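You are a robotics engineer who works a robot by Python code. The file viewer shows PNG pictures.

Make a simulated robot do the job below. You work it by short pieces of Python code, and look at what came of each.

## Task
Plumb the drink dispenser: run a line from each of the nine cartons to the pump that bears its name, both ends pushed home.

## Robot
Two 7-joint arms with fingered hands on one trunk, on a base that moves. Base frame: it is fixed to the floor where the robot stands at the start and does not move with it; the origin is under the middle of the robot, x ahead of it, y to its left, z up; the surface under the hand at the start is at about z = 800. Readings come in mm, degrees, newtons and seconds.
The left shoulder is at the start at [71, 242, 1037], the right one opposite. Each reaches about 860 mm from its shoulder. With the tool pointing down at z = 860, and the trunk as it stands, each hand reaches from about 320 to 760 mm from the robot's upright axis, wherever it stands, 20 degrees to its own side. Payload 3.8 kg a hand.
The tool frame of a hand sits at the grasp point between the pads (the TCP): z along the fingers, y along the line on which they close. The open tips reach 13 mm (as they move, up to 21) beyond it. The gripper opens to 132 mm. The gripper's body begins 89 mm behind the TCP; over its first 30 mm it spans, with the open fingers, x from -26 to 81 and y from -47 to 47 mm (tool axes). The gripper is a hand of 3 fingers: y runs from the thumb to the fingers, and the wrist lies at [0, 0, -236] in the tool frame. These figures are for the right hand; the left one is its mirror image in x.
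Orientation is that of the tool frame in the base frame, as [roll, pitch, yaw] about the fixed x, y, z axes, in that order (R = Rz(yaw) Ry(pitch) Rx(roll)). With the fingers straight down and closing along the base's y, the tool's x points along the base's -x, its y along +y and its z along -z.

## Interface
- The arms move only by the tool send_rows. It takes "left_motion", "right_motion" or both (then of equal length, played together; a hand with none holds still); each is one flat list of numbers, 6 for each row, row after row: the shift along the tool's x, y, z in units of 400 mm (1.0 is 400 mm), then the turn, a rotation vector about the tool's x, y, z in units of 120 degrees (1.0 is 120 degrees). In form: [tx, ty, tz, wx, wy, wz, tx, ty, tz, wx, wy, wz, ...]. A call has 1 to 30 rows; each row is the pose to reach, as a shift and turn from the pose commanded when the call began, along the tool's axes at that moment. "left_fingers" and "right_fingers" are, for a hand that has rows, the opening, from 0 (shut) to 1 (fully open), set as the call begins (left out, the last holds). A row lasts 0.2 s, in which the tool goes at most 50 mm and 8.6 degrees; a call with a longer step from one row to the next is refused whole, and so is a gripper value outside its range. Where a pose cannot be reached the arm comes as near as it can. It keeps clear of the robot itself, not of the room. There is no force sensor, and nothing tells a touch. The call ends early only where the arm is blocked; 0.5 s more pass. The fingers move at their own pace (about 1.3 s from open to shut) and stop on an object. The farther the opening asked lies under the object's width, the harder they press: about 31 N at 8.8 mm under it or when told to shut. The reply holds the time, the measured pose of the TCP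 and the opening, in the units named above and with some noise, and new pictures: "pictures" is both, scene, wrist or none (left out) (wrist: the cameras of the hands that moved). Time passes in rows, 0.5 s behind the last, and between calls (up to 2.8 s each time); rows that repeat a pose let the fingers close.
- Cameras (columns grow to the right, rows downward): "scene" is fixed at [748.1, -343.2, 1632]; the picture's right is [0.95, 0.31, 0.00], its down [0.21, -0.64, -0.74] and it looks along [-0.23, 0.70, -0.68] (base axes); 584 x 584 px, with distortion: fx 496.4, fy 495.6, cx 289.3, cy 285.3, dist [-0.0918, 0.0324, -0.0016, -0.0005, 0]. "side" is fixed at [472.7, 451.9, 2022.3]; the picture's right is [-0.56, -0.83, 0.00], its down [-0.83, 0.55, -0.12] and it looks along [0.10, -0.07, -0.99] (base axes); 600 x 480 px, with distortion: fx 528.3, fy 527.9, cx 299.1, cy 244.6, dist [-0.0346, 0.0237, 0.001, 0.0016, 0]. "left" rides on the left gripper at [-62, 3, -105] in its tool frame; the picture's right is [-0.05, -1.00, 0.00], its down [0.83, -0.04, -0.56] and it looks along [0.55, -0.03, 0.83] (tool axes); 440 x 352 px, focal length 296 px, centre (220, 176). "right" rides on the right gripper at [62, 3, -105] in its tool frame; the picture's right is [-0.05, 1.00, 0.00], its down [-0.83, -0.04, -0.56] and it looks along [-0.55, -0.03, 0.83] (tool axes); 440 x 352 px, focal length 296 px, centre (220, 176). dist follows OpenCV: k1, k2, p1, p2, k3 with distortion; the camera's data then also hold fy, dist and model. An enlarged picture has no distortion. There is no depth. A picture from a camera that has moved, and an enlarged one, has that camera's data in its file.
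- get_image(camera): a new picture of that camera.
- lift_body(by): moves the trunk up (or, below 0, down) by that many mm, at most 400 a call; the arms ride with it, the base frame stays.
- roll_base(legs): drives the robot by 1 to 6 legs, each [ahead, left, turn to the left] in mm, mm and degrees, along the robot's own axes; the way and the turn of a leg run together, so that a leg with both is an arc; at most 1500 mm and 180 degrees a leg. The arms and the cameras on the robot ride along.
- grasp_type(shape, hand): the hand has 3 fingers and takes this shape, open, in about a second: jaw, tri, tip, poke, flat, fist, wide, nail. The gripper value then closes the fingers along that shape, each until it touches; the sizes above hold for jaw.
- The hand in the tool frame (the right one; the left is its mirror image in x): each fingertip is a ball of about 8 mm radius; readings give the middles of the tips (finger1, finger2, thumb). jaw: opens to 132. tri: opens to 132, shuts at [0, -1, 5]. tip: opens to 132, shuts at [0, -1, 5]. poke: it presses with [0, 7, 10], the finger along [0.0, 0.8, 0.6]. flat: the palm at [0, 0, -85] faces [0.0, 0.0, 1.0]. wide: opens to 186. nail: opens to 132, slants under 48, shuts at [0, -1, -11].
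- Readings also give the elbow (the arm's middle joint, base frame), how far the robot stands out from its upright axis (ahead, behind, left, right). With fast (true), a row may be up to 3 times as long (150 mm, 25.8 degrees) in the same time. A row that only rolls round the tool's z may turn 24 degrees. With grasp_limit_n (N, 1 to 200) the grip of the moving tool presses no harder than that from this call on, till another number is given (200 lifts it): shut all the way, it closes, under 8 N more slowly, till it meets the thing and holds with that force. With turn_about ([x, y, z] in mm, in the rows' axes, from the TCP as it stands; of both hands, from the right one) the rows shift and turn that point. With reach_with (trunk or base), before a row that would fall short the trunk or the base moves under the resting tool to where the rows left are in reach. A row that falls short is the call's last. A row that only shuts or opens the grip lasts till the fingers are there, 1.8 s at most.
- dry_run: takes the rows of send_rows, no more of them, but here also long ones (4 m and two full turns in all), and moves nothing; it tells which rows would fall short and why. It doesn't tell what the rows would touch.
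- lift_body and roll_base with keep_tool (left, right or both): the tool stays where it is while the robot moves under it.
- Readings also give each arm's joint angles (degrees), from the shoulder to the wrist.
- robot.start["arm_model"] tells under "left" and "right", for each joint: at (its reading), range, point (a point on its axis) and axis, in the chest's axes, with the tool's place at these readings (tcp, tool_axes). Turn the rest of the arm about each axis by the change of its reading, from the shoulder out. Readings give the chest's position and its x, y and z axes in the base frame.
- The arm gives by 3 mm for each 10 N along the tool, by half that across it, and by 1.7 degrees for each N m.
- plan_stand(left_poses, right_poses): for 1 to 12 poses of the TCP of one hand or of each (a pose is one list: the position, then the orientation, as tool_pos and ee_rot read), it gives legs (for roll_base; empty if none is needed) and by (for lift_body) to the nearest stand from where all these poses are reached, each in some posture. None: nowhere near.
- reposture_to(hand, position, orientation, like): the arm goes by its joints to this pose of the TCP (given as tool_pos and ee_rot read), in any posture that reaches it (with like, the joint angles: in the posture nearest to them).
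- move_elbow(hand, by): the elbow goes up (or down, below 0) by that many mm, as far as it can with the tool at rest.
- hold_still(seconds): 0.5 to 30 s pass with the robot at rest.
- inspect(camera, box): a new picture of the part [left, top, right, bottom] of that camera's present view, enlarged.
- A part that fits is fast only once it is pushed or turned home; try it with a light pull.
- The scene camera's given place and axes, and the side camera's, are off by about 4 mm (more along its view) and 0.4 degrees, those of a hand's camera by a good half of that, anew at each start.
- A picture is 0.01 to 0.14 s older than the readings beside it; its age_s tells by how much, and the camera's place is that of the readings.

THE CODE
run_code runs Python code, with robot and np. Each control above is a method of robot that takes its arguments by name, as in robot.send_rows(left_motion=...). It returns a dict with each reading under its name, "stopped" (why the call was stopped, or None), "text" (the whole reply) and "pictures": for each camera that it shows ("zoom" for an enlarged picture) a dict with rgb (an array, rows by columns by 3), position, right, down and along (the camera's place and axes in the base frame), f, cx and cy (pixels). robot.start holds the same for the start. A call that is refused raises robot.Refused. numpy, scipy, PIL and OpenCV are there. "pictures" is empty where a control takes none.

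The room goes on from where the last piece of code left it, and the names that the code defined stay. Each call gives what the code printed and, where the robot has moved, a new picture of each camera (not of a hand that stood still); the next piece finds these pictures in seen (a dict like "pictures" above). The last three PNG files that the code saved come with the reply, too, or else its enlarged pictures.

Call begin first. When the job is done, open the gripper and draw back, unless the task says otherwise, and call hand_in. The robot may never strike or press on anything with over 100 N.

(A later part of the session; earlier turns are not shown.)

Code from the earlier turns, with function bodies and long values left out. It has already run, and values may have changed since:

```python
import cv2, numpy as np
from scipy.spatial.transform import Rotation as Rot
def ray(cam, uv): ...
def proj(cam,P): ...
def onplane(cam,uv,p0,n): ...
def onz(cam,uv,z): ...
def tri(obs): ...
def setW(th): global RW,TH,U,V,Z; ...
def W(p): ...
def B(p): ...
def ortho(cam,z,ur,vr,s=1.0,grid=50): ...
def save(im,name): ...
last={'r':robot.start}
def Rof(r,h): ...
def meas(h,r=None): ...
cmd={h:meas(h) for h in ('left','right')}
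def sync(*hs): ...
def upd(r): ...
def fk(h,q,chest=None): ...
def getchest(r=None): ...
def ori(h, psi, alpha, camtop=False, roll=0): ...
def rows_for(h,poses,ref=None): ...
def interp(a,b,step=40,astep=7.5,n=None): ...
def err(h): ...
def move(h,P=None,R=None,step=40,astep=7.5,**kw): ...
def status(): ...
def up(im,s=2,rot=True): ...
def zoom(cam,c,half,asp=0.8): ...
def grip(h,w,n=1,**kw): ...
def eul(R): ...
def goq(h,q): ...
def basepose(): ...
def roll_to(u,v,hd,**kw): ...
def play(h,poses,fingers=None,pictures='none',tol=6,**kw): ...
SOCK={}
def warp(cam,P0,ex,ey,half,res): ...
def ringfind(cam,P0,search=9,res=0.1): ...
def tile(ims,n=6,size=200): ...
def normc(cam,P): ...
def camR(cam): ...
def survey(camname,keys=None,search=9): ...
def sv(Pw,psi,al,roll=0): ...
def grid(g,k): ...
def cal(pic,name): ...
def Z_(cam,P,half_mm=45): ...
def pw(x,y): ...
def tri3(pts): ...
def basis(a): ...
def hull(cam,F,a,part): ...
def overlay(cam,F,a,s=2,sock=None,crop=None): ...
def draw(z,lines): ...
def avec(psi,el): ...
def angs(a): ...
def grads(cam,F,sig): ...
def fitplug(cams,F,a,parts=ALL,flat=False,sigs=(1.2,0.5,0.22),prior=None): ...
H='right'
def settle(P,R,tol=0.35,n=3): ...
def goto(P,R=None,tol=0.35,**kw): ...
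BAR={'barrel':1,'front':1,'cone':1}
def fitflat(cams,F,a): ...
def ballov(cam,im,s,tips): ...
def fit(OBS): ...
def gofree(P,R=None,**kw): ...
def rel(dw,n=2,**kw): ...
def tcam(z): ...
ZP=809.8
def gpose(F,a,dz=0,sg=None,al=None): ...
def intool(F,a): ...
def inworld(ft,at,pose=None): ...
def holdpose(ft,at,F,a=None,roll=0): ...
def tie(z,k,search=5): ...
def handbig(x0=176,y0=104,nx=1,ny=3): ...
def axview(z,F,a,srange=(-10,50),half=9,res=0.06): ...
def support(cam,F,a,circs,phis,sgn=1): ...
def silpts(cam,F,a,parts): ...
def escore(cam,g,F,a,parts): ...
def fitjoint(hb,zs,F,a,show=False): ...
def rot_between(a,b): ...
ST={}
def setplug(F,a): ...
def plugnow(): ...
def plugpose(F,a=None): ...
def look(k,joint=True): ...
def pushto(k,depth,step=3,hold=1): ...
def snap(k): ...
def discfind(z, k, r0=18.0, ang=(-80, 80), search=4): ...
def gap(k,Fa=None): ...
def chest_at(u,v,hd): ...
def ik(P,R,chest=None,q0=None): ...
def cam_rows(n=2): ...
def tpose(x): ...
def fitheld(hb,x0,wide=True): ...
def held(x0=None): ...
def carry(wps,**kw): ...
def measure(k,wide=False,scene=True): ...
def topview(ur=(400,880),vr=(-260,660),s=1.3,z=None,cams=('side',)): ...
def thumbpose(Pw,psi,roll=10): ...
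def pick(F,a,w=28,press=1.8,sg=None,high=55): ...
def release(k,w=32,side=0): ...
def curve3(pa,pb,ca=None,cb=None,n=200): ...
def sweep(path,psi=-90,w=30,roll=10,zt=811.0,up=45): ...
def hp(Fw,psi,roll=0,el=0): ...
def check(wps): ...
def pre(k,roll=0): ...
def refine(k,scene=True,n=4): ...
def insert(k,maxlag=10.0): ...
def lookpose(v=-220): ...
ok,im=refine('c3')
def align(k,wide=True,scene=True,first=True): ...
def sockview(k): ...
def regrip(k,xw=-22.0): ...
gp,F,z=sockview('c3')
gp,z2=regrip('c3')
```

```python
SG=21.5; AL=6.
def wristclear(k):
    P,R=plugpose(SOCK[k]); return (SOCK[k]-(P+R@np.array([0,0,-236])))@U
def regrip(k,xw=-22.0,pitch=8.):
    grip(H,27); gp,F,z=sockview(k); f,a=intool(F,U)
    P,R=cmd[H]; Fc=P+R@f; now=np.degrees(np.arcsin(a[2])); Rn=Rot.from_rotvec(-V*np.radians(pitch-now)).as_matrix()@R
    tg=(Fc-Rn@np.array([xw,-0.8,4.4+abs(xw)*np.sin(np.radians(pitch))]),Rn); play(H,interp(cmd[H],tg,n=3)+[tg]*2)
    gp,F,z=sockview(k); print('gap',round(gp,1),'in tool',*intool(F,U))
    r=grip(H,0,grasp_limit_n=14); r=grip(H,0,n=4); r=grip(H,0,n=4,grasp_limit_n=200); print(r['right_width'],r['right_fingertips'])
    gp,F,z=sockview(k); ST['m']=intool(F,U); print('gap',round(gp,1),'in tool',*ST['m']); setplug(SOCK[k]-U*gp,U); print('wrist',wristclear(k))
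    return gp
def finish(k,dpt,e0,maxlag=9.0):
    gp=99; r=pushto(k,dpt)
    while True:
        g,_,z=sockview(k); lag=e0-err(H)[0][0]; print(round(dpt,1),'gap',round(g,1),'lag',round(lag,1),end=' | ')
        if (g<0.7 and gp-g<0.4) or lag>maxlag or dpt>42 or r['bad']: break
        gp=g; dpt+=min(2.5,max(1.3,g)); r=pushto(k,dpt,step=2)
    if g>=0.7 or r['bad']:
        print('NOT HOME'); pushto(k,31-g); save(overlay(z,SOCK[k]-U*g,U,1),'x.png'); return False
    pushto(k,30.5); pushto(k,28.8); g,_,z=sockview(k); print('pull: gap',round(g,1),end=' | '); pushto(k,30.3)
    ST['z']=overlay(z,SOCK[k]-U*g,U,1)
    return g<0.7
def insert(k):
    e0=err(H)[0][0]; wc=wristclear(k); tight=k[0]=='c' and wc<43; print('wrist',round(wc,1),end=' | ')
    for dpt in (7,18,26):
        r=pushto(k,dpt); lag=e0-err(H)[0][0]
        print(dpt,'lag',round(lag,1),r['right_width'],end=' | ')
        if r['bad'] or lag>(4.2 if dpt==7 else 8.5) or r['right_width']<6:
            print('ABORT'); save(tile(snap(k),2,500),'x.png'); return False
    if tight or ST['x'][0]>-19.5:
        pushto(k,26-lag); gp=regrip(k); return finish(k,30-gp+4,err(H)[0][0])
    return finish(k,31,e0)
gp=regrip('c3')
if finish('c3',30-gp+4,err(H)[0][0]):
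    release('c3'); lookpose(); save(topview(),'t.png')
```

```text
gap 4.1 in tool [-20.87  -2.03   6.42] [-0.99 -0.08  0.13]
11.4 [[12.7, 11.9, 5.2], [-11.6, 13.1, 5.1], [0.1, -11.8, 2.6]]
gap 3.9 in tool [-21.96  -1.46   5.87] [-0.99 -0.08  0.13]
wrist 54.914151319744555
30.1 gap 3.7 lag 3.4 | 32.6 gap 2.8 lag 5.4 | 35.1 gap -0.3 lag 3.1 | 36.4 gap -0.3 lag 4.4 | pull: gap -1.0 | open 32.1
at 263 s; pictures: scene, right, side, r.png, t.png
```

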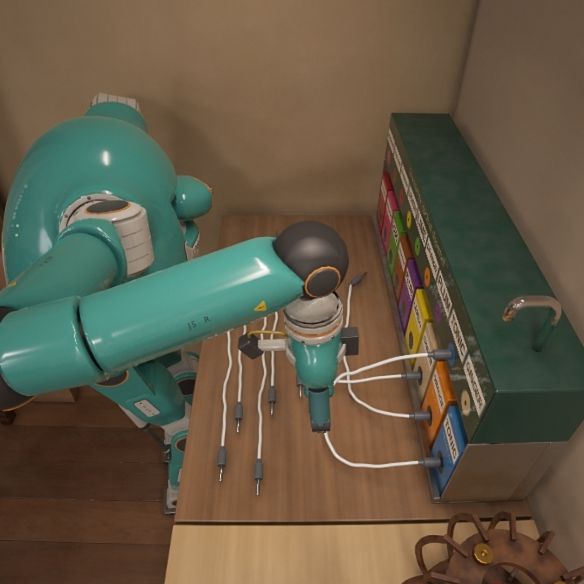

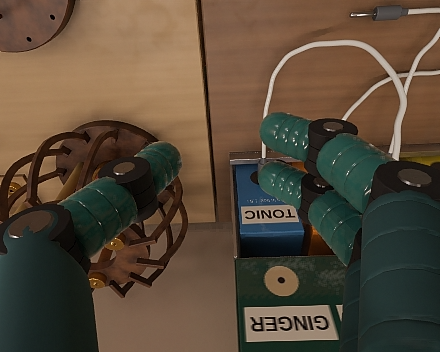

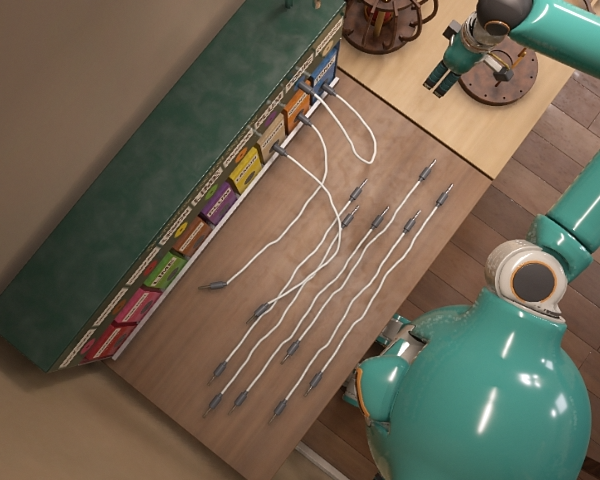

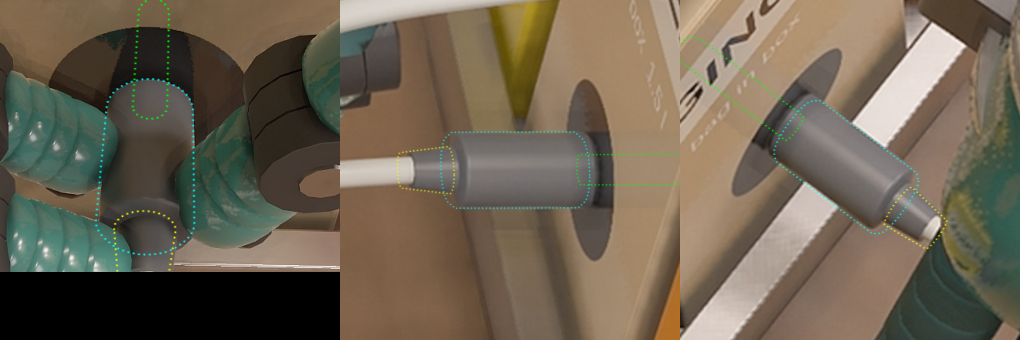

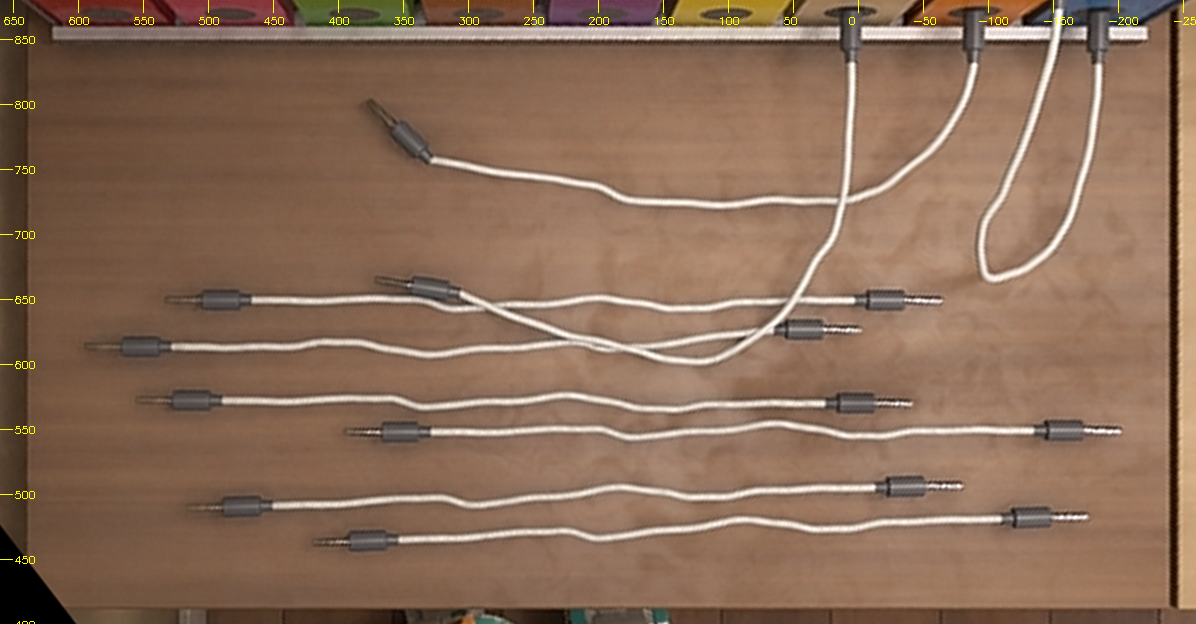

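```python
wps=[(B([640,-20,1110]),ori(H,0,5)),(B([690,200,1020]),ori(H,-40,0)),(B([690,400,930]),ori(H,-85,0))]; check(wps+[thumbpose([668,405,811],-90)])
carry(wps,step=45)
sweep([(668,405),(655,380),(655,356),(678,338),(686,325)])
lookpose(); save(topview((560,860),(100,560),2.0),'t.png')
```

```text
ik [107. 105. -72. 129. 114. -94. -29.] 0.0 320 [ 457. -266. 1298.]
   ik [107.  60. -83. 111. 105. -83.  34.] 0.0 399 [ 633.  -92. 1283.]
   ik [107.  23. -89.  78. 101. -77.  83.] 0.0 519 [ 649.  110. 1229.]
   ik [101.  16. -98.  79.  84. -66.  99.] 0.0 516 [ 644.  132. 1175.]
down [-1.63 -0.82 -0.38]
end [-3.32 -2.28 -0.45]
at 281 s; pictures: scene, side, t.png
```

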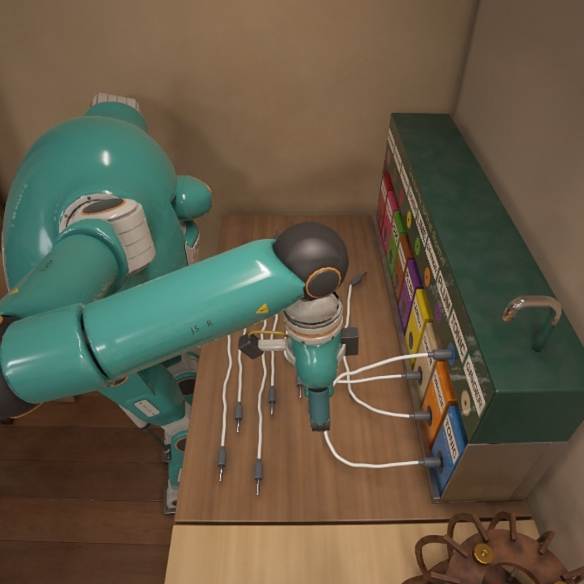

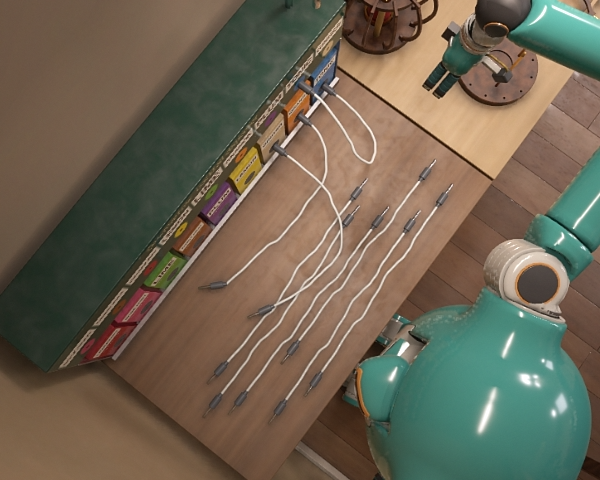

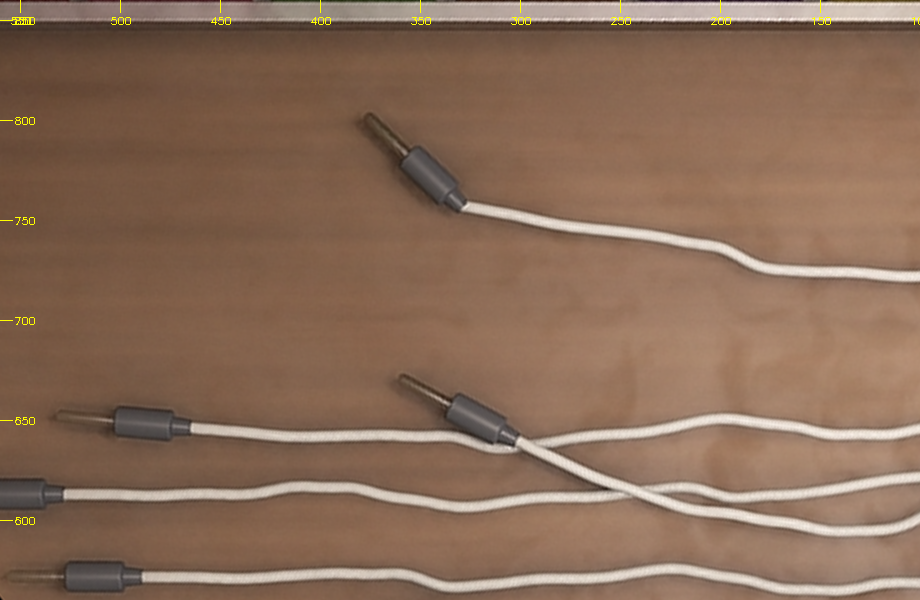

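```python
def stempose(F,a,dz,s=16,off=3.0):
    R=ori(H,angs(-a)[0],0,roll=1.5); M=F+a*s+R[:,1]*off; M[2]=ZP+dz
    return M-R@np.array([0,-0.5,4.4]),R
F,a=B([657,335,ZP]),avec(60,0)
wps=[(B([640,-20,1110]),ori(H,0,5)),(B([690,200,1020]),ori(H,-50,0)),(B([670,350,930]),ori(H,-115,0))]; check(wps+[stempose(F,a,0),stempose(B([700,430,ZP]),avec(85,0),10)])
grip(H,20); carry(wps+[stempose(F,a,45)],step=45); e1=err(H)[0]
z=Z_(H,F,55); F,a,s=fitplug([z],F,a,parts=BAR,flat=True,sigs=(2.5,)); F,a,s=fitflat([z],F,a); print(W(F),angs(a),s); ims=[overlay(z,F,a,1)]
carry([stempose(F,a,15)]); e=(e1+err(H)[0])/2
z=Z_(H,F,55); F,a,s=fitflat([z],F,a); print(W(F),angs(a),s,e); ims.append(overlay(z,F,a,1))
P,R=stempose(F,a,-0.5); carry([(P-B(e),R)],step=5); print(W(meas(H)[0]),err(H)[0]-e)
ims.append(overlay(Z_(H,F,55),None,None,1))
r=grip(H,0,grasp_limit_n=9); r=grip(H,0,n=5); print(r['right_width'],r['right_fingertips']); rel([0,0,10],n=3); print(last['r']['right_width'])
ims.append(overlay(Z_(H,F,55),None,None,1)); save(tile(ims,4,380),'a.png')
```

```text
ik [112. 105. -78. 129. 114. -94. -29.] 0.0 319 [ 455. -266. 1301.]
   ik [111.  61. -88. 111. 107. -80.  43.] 0.0 399 [ 628.  -90. 1298.]
   ik [112.  31. -96.  93. 104. -69. 117.] 0.0 469 [ 653.   68. 1265.]
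   ik [ 102.   24. -104.   89.   94.  -61.  126.] 0.0 484 [ 657.   90. 1198.]
   ik [101.   7. -97.  57. 100. -69.  86.] 0.0 574 [ 622.  176. 1163.]
[658.17 337.73 809.8 ] (np.float64(61.87856306256586), np.float64(0.0)) [np.float64(1.7)]
[659.17 338.23 809.8 ] (np.float64(61.82776504462625), np.float64(0.0)) [np.float64(1.7)] [ 1.52 -1.03  0.09]
[669.02 352.39 814.6 ] [-0.69  1.66  0.89]
0.0 [[11.4, 4.9, 5.5], [-12.8, 7.4, 5.3], [0.1, -6.8, 3.1]]
0.0
at 294 s; pictures: scene, right, side, a.png
```

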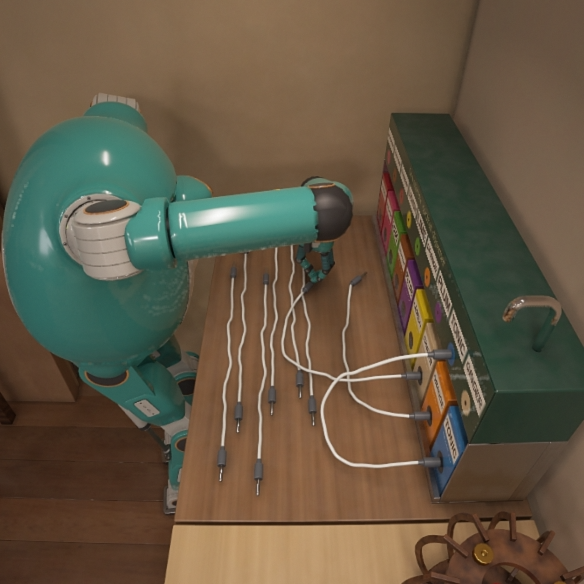

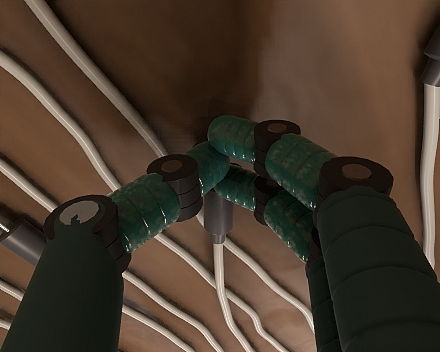

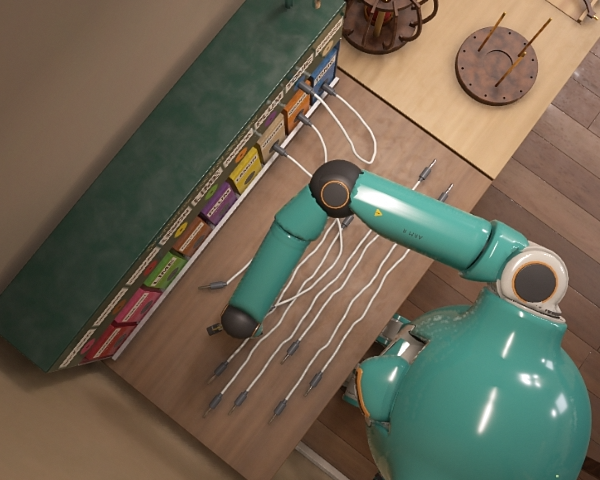

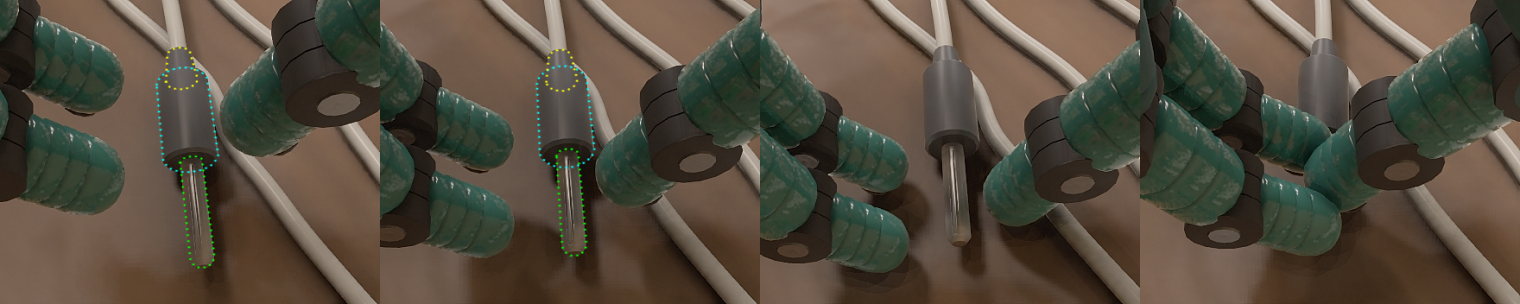

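```python
ims=[overlay(Z_('scene',F,50),None,None,1)]
rel([0,0,25],n=3)
ims.append(overlay(Z_('scene',F,50),None,None,1)); ims.append(overlay(Z_(H,F,55),None,None,1)); save(tile(ims,3,480),'a.png')
```

```text
at 295 s; pictures: scene, right, side, a.png
```

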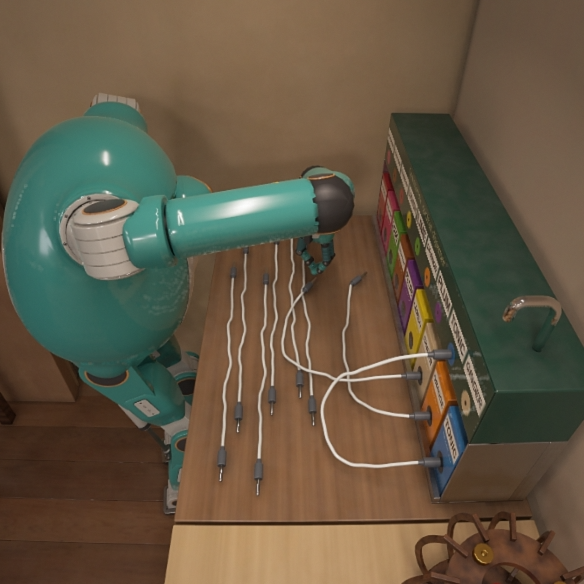

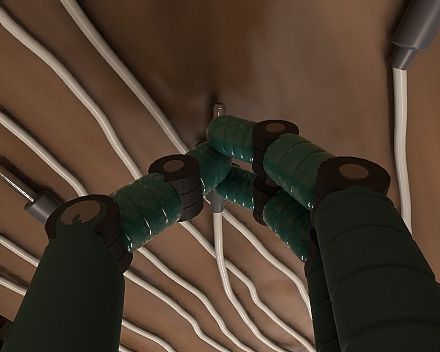

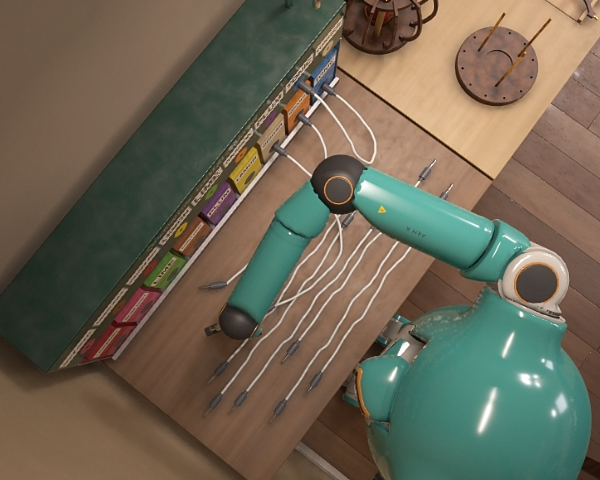

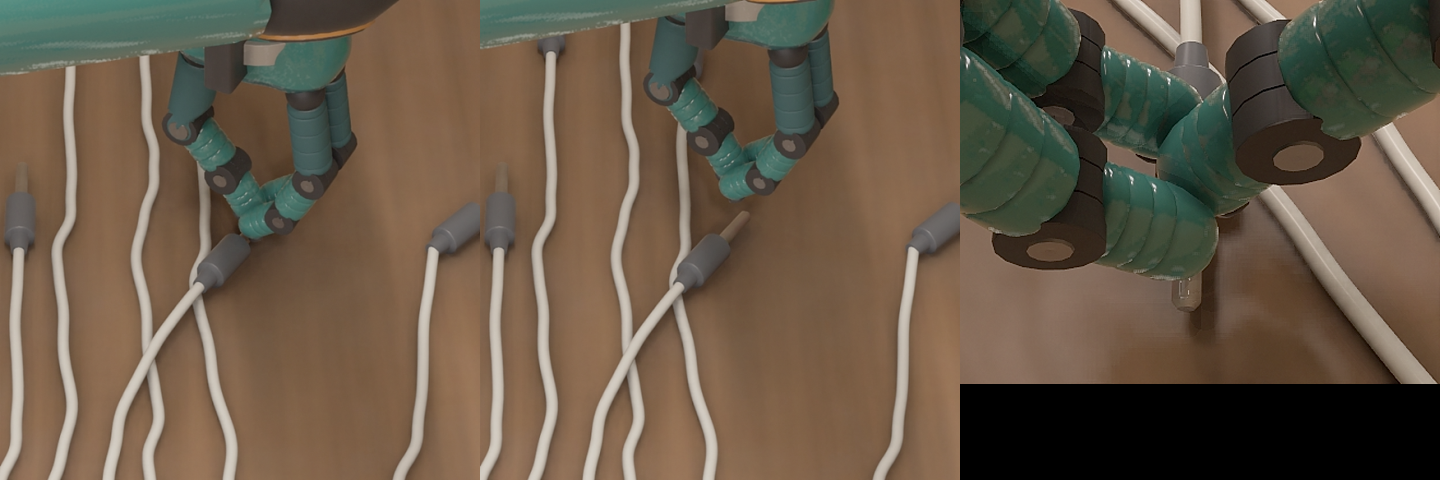

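```python
grip(H,23)
rel([0,0,40]); carry([gpose(F,a,80)],step=40)
z=Z_(H,F,55); F,a,s=fitplug([z],F,a,parts=BAR,flat=True,sigs=(2.5,)); F,a,s=fitflat([z],F,a); print(W(F),angs(a),s)
b=np.cross(Z,a)
def shifted(t,d): return (t[0]+d,t[1])
carry([gpose(F,a,30,sg=-24)]); e1=err(H)[0]
carry([gpose(F,a,14,sg=-24)]); e=(e1+err(H)[0])/2; print(e)
ims=[overlay(cal(robot.get_image(camera=H)['pictures'][H],H),F,a,1)]
carry([shifted(gpose(F,a,2.2,sg=-24),-B(e)-b*1.5)],step=5); print(W(meas(H)[0]),err(H)[0]-e)
ims.append(overlay(cal(robot.get_image(camera=H)['pictures'][H],H),F,a,1))
carry([shifted(gpose(F,a,2.2,sg=24),-B(e)-b*0.5)],step=5); print(W(meas(H)[0]),err(H)[0]-e)
ims.append(overlay(cal(robot.get_image(camera=H)['pictures'][H],H),F,a,1))
z=Z_(H,F-8*a,55); F,a,s=fitplug([z],F,a,parts=BAR,flat=True,sigs=(2.5,)); F,a,s=fitflat([z],F,a); print(W(F),angs(a),s,*intool(F,a)); ims.append(overlay(z,F,a,1))
save(tile(ims,4,380),'a.png')
```

```text
[653.24 336.71 809.8 ] (np.float64(69.49034273577377), np.float64(0.0)) [np.float64(0.68)]
[0.91 0.2  0.76]
[662.67 357.   818.3 ] [ 0.06 -1.37  2.11]
[643.75 314.11 815.7 ] [-1.1   0.35 -0.49]
[652.17 337.54 809.8 ] (np.float64(63.003098652903134), np.float64(0.0)) [np.float64(1.57)] [-24.12   0.05   8.52] [-0.99 -0.11  0.1 ]
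at 308 s; pictures: scene, right, side, a.png
```

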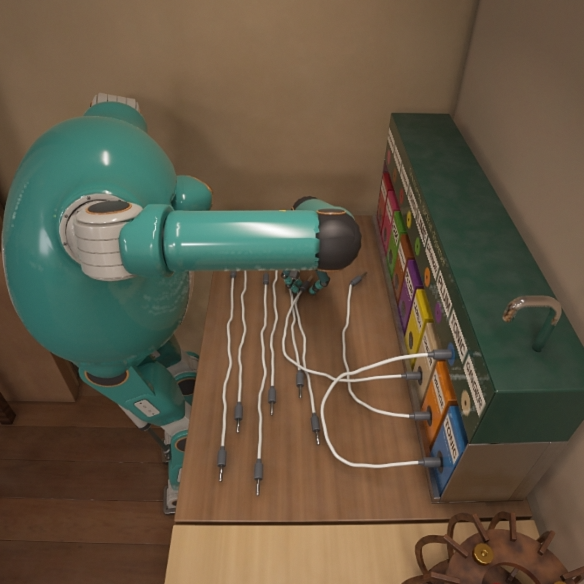

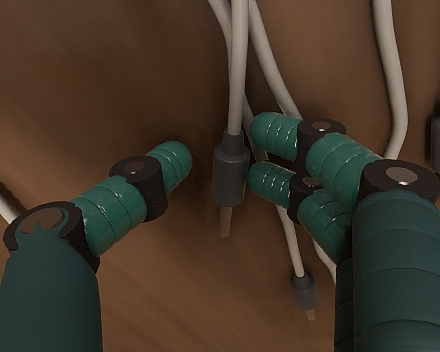

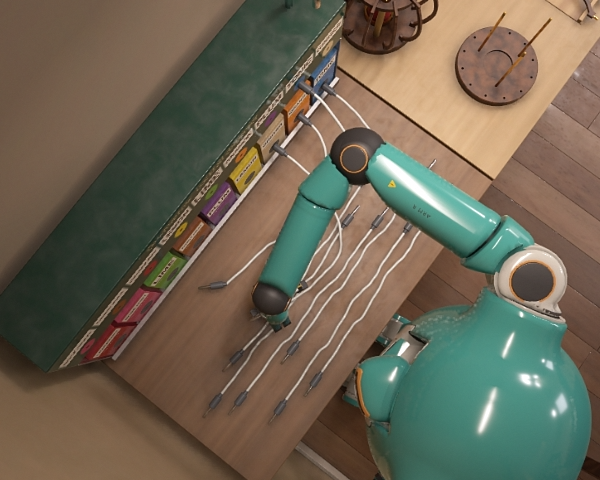

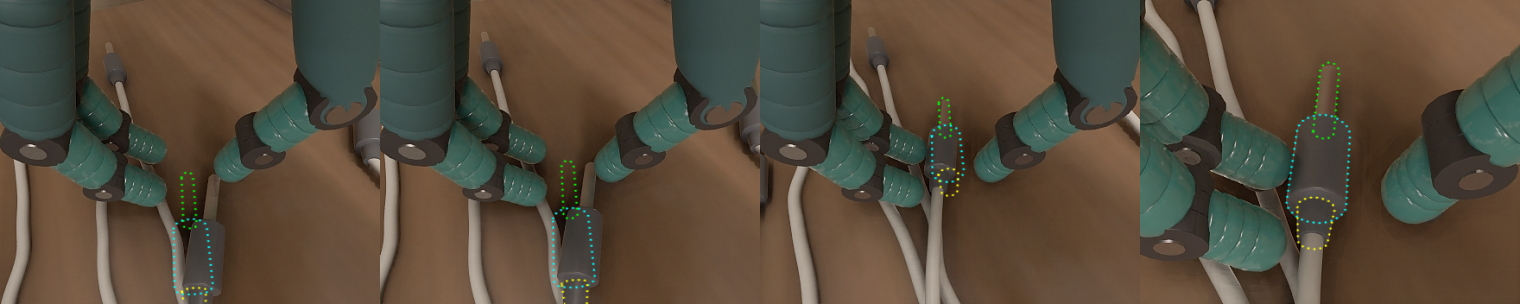

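```python
ims=[overlay(cal(zoom(H,(245,160),80),H),None,None,2),overlay(Z_('scene',F-20*a,55),None,None,1.3)]
save(tile(ims,2,700),'a.png'); print(last['r']['right_fingertips'])
```

```text
[[11.9, 19.9, 6.3], [-11.8, 19.0, 5.3], [-0.3, -20.8, 3.7]]
at 308 s; pictures: a.png
```

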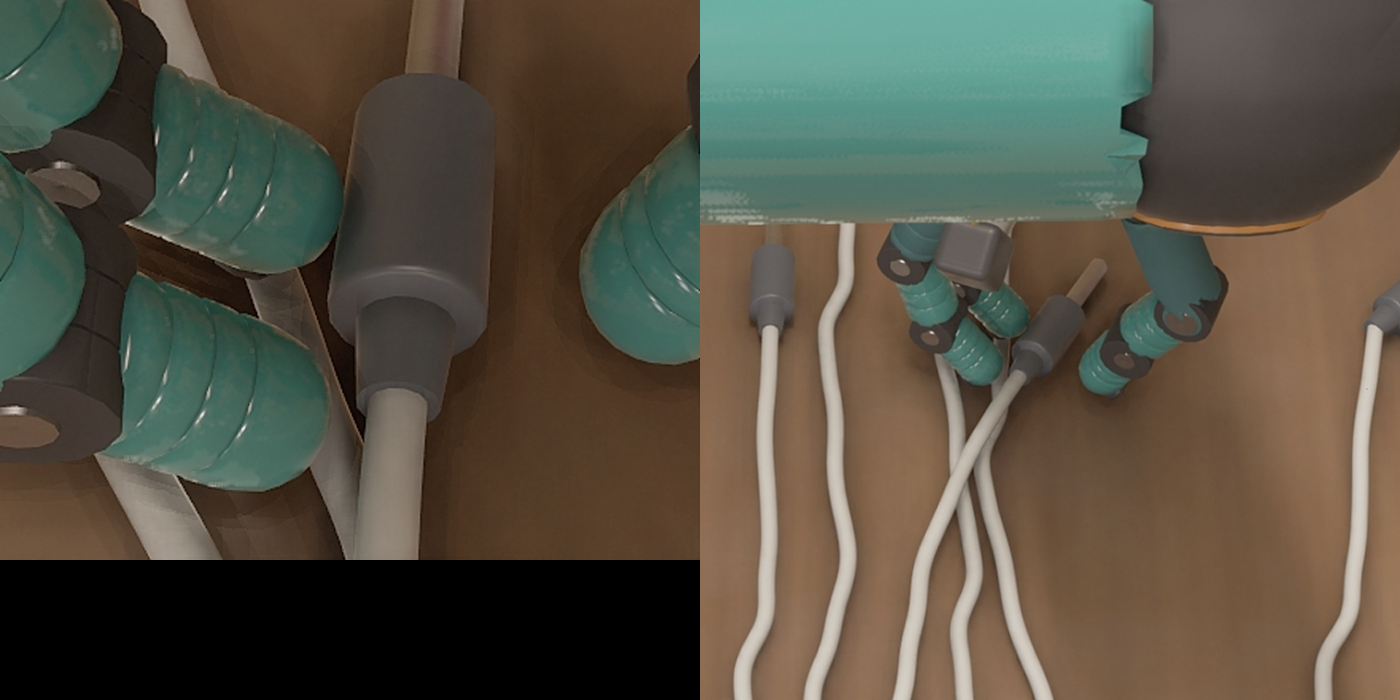

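```python
def findplug(F,a,half=60,rad=10,rot=14):
    z=Z_(H,F-5*a,half); g=grads(z,F,0.9); psi=angs(a)[0]; c=[]
    for du in np.arange(-rad,rad+.1,2):
        for dv in np.arange(-rad,rad+.1,2):
            for dp in np.arange(-rot,rot+.1,7):
                Fn=F+B([du,dv,0]); c.append((escore(z,g,Fn,avec(psi+dp,0),BAR),du,dv,dp))
    c.sort(reverse=True); best=None
    for _,du,dv,dp in c[:5]:
        Fn,an,s=fitplug([z],F+B([du,dv,0]),avec(psi+dp,0),parts=BAR,flat=True,sigs=(0.6,)); Fn,an,s=fitplug([z],Fn,an,flat=True,sigs=(0.25,))
        if best is None or s[0]>best[2]: best=(Fn,an,s[0])
    print('found',W(best[0]),round(angs(best[1])[0],1),round(best[2],2)); return (*best,z)
rel([0,0,40],n=4)
carry([(cmd[H][0]+Z*30,ori(H,-20,0)),stempose(F,a,45,s=0,off=2.5)])
e1=err(H)[0]; F,a,s,z=findplug(F,a); ims=[overlay(z,F,a,1)]
carry([stempose(F,a,14,s=5,off=3.5)]); e=(e1+err(H)[0])/2
F,a,s,z=findplug(F,a,rad=2,rot=0); ims.append(overlay(z,F,a,1)); print(e,*intool(F,a))
save(tile(ims,2,600),'a.png')
```

```text
found [648.86 344.7  809.8 ] 66.1 1.94
found [647.54 342.68 809.8 ] 66.0 1.68
[ 0.2  -0.4   0.24] [-7.08 -5.37 18.87] [ 1. -0. -0.]
at 316 s; pictures: scene, right, side, a.png
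```

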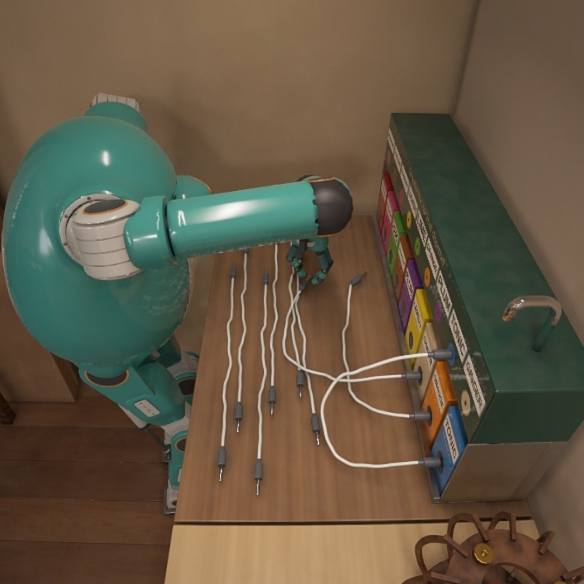

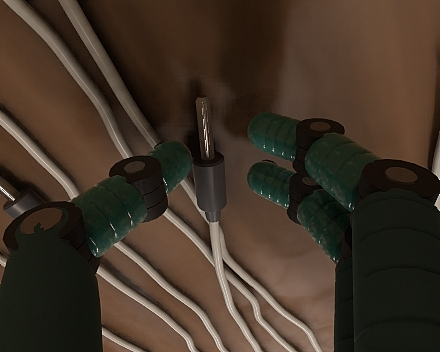

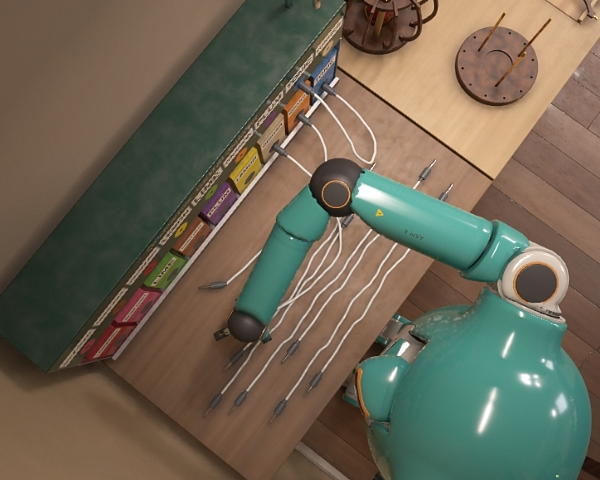

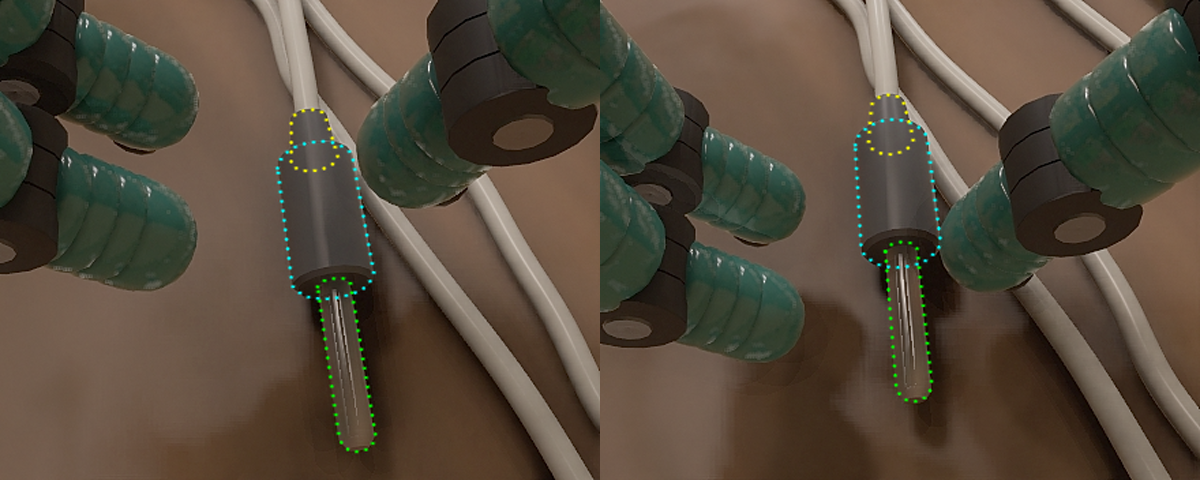

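```python
carry([shifted(stempose(F,a,8,s=10,off=5.5),-B(e)),shifted(stempose(F,a,0.3,s=10,off=5.5),-B(e))],step=5); print(W(meas(H)[0]),err(H)[0]-e)
ims=[overlay(Z_(H,F,50),None,None,1)]
carry([shifted(stempose(F,a,0.3,s=3,off=4.5),-B(e)),shifted(stempose(F,a,0.3,s=-8,off=4),-B(e))],step=4); print(W(meas(H)[0]),err(H)[0]-e)
F,a,s,z=findplug(F,a,half=50,rad=4,rot=7); ims.append(overlay(z,F,a,1)); print(*intool(F,a))
ims.append(overlay(Z_('scene',F,45),None,None,1)[58:-58])
save(tile(ims,3,500),'a.png')
```

```text
[657.9  350.17 814.8 ] [0.91 0.75 0.29]
[649.87 334.74 813.7 ] [ 1.57  1.16 -0.81]
found [648.88 341.9  809.8 ] 64.6 1.73
[ 6.12 -3.97  3.78] [ 1.    0.02 -0.  ]
at 319 s; pictures: scene, right, side, a.png
```

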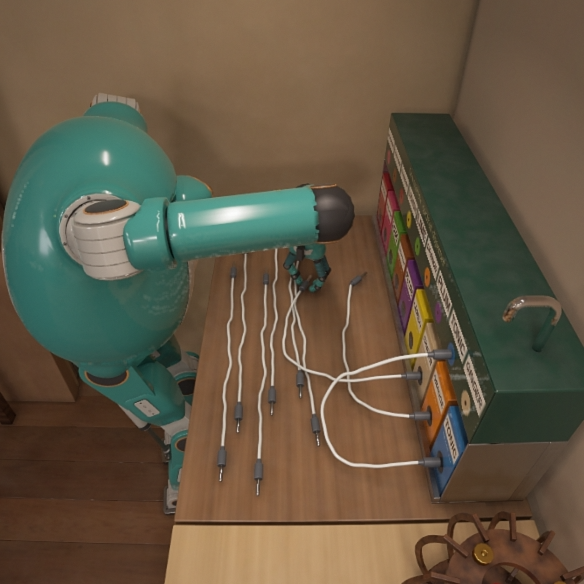

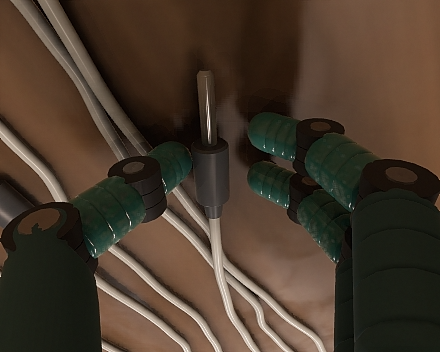

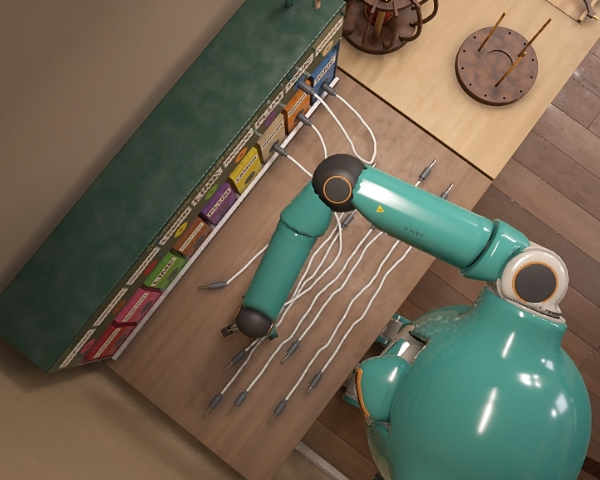

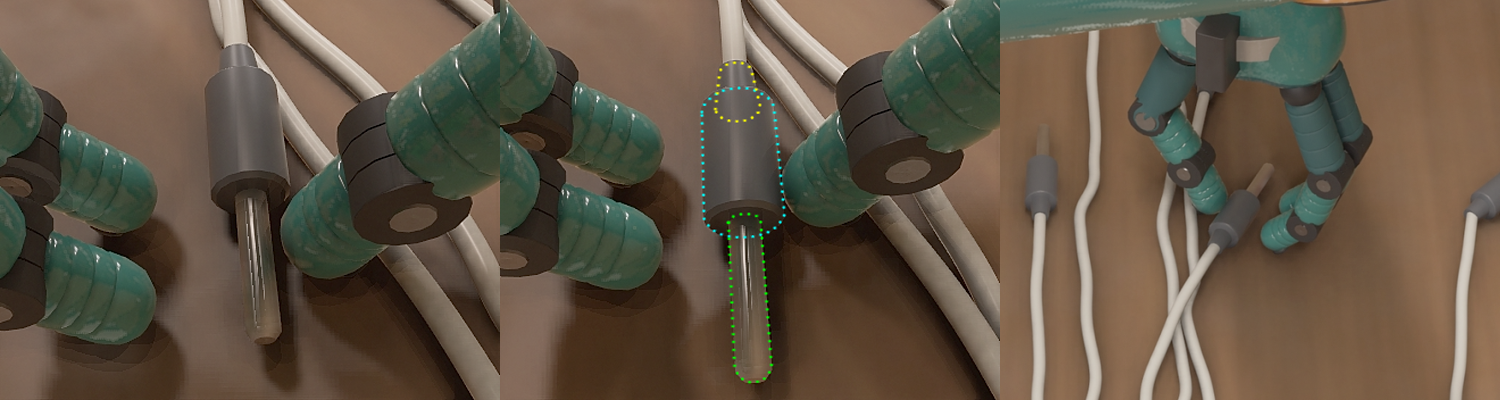

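```python
rel(W(-a*2.5-Z*0.8),n=2)
r=grip(H,0,grasp_limit_n=12); r=grip(H,0,n=5); print(r['right_width'],r['right_fingertips'])
r=rel([0,0,14],n=3); print(r['right_width'],r['right_fingertips']); ims=[overlay(Z_(H,F+Z*14,50),None,None,1)]
if r['right_width']>6:
    F2,a2=B([700,425,ZP]),avec(84,0)
    carry([shifted(stempose(F2,a2,16,s=-9,off=0),-B(e)),shifted(stempose(F2,a2,2,s=-9,off=0),-B(e))],step=12); print(last['r']['right_width'])
    grip(H,30); rel([0,0,50],n=4); ims.append(overlay(Z_(H,F2,80),None,None,1))
save(tile(ims,2,440),'a.png')
```

```text
10.7 [[10.6, 12.7, 5.0], [-11.3, 12.8, 5.0], [-0.1, -14.1, 4.2]]
10.7 [[10.6, 12.7, 5.0], [-11.3, 12.8, 5.0], [-0.1, -14.1, 4.2]]
10.7
at 328 s; pictures: scene, right, side, a.png
```

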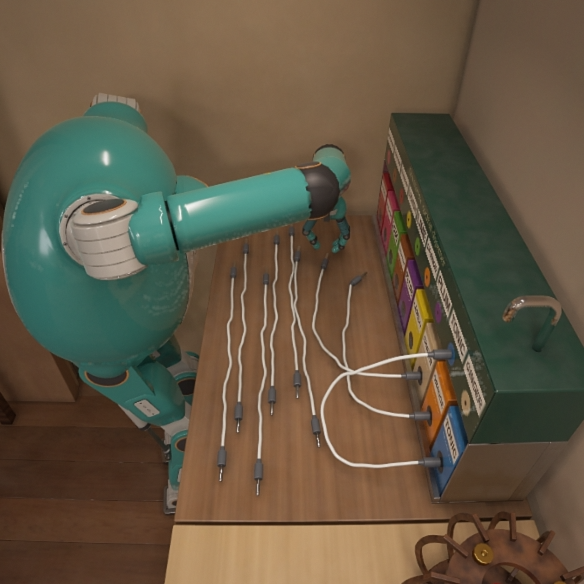

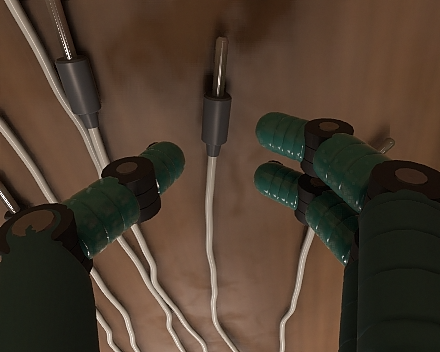

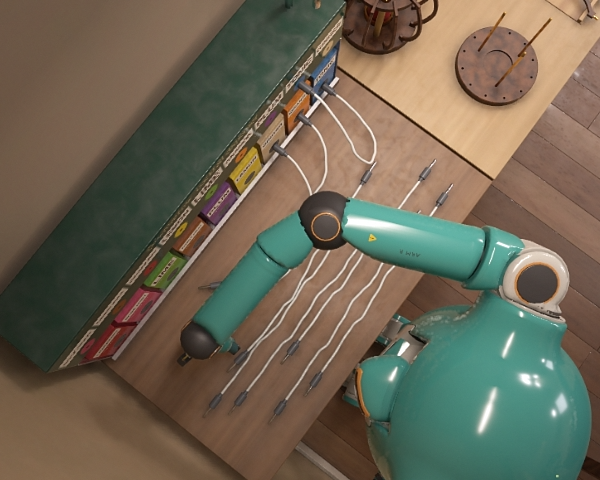

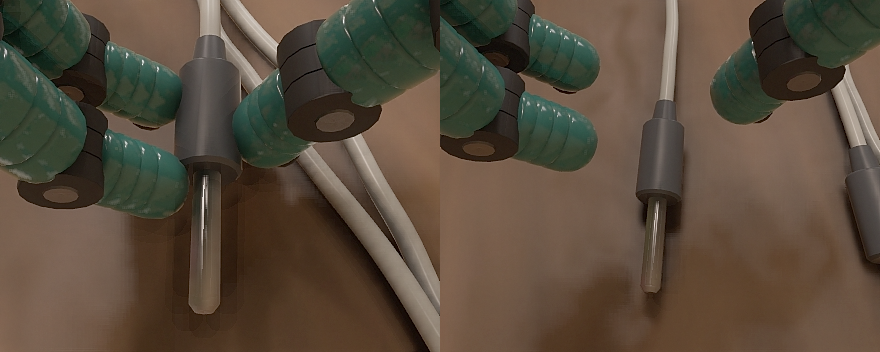

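```python
def pick(F,a,w=28,press=1.8,sg=None,high=50,land=None):
    F=np.array(F,float); F[2]=ZP; ims=[]; offs=[]
    tg=gpose(F,a,high,sg); r=play(H,interp(cmd[H],tg)+[tg]*3,fingers=w/132,grasp_limit_n=200)
    if r['bad']: return None
    offs.append(err(H)[0][2])
    F,a,s,z=findplug(F,a)
    if s<1.15: save(overlay(z,F,a,2),'p.png'); print('poor fit'); return None
    for dz in (18,8):
        P,R=gpose(F,a,dz,sg); e=err(H)[0]; P=P-B([e[0],e[1],0])*0.6-Z*np.mean(offs)
        r=play(H,interp(cmd[H],(P,R),step=15)+[(P,R)]); offs.append(err(H)[0][2])
        z=Z_(H,F-8*a,52); F,a,s=fitflat([z],F,a)
        if s[0]<1.05 or r['bad']: save(overlay(z,F,a,2),'p.png'); print('poor fit',dz,s); return None
    P,R=gpose(F,a,1.6-press,sg); e=err(H)[0]; P=P-B([e[0],e[1],0])-Z*np.mean(offs)
    r=play(H,interp(cmd[H],(P,R),step=4)+[(P,R)]); zd_=meas(H)[0][2]; print('offs',np.round(offs,1),'down',W(meas(H)[0]),err(H)[0])
    z=Z_(H,F-8*a,52); F,a,s=fitflat([z],F,a); print('in tool',*intool(F,a)); ims.append(overlay(z,F,a,1))
    if zd_>817.5: print('too high: something under a fingertip?'); save(ims[0],'p.png'); return None
    return closeup(ims)
def closeup(ims):
    r=grip(H,0,grasp_limit_n=14)
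    for i in range(4):
        w0=r['right_width']; r=grip(H,0,n=4)
        if abs(r['right_width']-w0)<0.4 and w0<15: break
        if i>=1: rel([0,0,0.7],n=1)
    print('shut',r['right_width'],end=' | ')
    r=rel([0,0,20],n=4); r=grip(H,0,n=4,grasp_limit_n=200); print('lifted',r['right_width'],r['right_fingertips'])
    if r['right_width']>7:
        hb,F,a=held(); ims.append(overlay(hb,F,a,1,crop=(F-4*a,28)))
    save(tile(ims,2,300),'p.png')
    return r['right_width']>7
carry([(cmd[H][0]+Z*30-V*20,ori(H,-10,0))])
if pick(B([700,425,ZP]),avec(80,0)):
    k='p1'
    wps=[hp([730,400,900],70),hp([755,290,1060],40,el=15),hp([770,120,1150],15,el=15),hp([775,-60,1160],5,el=10),hp([785,-165,1090],0),hp([795,-167,1040],0),pre(k)]; check(wps)
    r=carry(wps,step=25)
    if not r['bad']: align(k)
```

```text
found [702.51 424.93 809.8 ] 75.6 1.57
offs [-0.9 -0.5  0.5] down [697.05 400.93 816.1 ] [1.18 0.4  2.01]
in tool [-21.57   0.27   8.54] [-0.99  0.    0.1 ]
shut 11.0 | lifted 10.2 [[12.0, 9.8, 3.8], [-12.2, 11.5, 4.6], [-0.1, -13.2, 2.6]]
held [-23.21  -0.3    6.14  -0.83   5.79] 1.27
   ik [100.  29. -86.  83.  93. -72. -75.] 0.0 504 [ 661.   66. 1202.]
   ik [108.  58. -79. 112.  90. -73. -39.] 0.0 397 [ 637.  -76. 1287.]
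   ik [115.  81. -75. 117. 100. -86. -32.] 0.0 375 [ 561. -184. 1321.]
   ik [112. 102. -77. 110. 105. -92. -50.] 0.0 404 [ 472. -258. 1304.]
   ik [104. 105. -84.  97. 105. -91. -65.] 0.0 455 [ 459. -269. 1290.]
   ik [ 99. 104. -88.  98. 104. -82. -65.] 0.0 452 [ 465. -269. 1283.]
   ik [ 98. 102. -88.  94. 104. -81. -67.] 0.0 466 [ 479. -263. 1280.]
tie 13 [-0.31  0.81 -0.48] 4 [ 0.09 -0.06 -0.  ] | tip [-15.88   1.08  -1.32] angs [-0.03  0.5 ] score [1.59 1.99] slide 1.5 x [-22.56  -2.81   8.49  -1.02   5.9 ]
tie 10 [-0.81  0.62 -1.07] 5 [ 0.04 -0.03 -0.  ] | tip [-4.79  0.18 -0.11] angs [0.08 0.35] score [1.58 1.82] slide -2.25 x [-22.88  -1.73   6.85  -0.9    5.35]
at 352 s; pictures: scene, right, side, p.png, a.png
```

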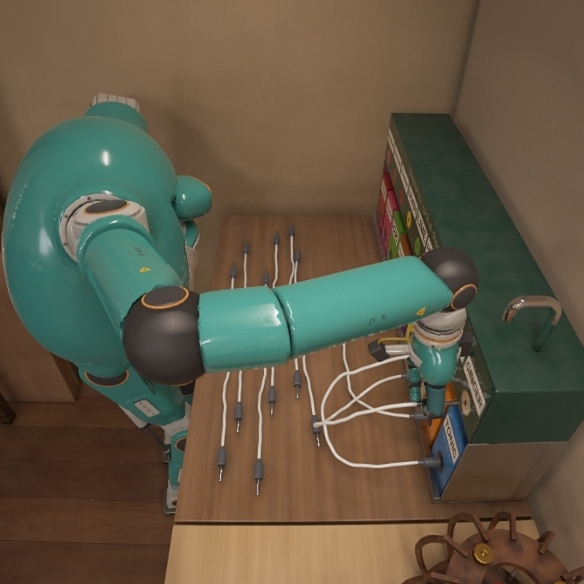

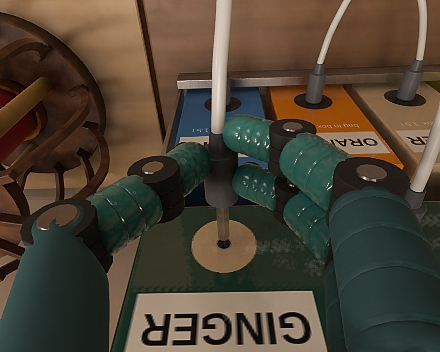

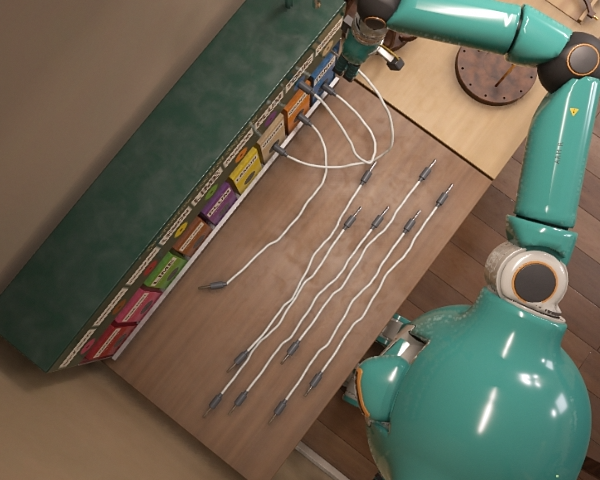

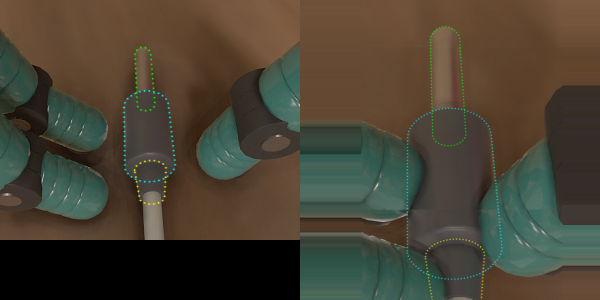

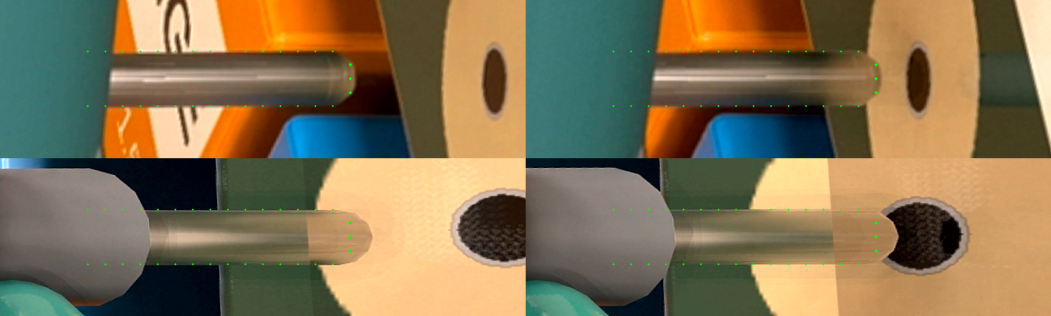

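```python
if insert('p1'):
    release('p1')
    carry([(B([740,-160,1130]),ori(H,0,5)),(B([740,200,1100]),ori(H,20,5)),(B([760,330,930]),ori(H,45,5))],step=45)
    if pick(B([785,358,ZP]),avec(43,0)):
        k='p4'
        wps=[hp([775,340,900],35),hp([780,230,1020],15,el=5),hp([795,115,1035],0),pre(k)]
        r=carry(wps,step=25)
        if not r['bad']: align(k)
```

```text
wrist 46.1 | 7 lag 0.9 10.2 | 18 lag 2.7 10.1 | 26 lag 7.7 10.2 | 31 gap 2.6 lag 6.6 | 33.5 gap 0.1 lag 5.1 | 34.8 gap -1.2 lag 5.0 | 36.1 gap -1.3 lag 6.2 | pull: gap -0.9 | open 32.3
found [783.7  356.43 809.8 ] 46.1 1.47
offs [ 0.3  1.3 -0.4] down [768.61 341.97 815.7 ] [1.27 0.85 2.31]
in tool [-20.62   0.35   8.08] [-0.99 -0.    0.1 ]
shut 8.9 | lifted 7.7 [[12.3, 10.1, 5.2], [-12.4, 11.0, 4.9], [-0.3, -12.3, 3.9]]
held [-19.02  -1.23   7.87  -0.5    5.84] 0.92
tie 23 [-0.28  0.41 -0.4 ] 9 [ 0.04 -0.    0.01] | tip [-14.4   -2.3   -2.24] angs [-2.35 -0.12] score [1.53 1.78] slide 2.75 x [-20.53  -3.02   9.74  -3.16   6.22]
tie 21 [-1.02  0.31 -1.29] 9 [-0.13  0.06  0.01] | tip [-4.94  0.55  0.34] angs [-0.38 -1.24] score [1.59 1.77] slide -1.0 x [-21.56  -2.29   8.88  -3.3    7.33]
at 380 s; pictures: scene, right, side, r.png, p.png, a.png
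```

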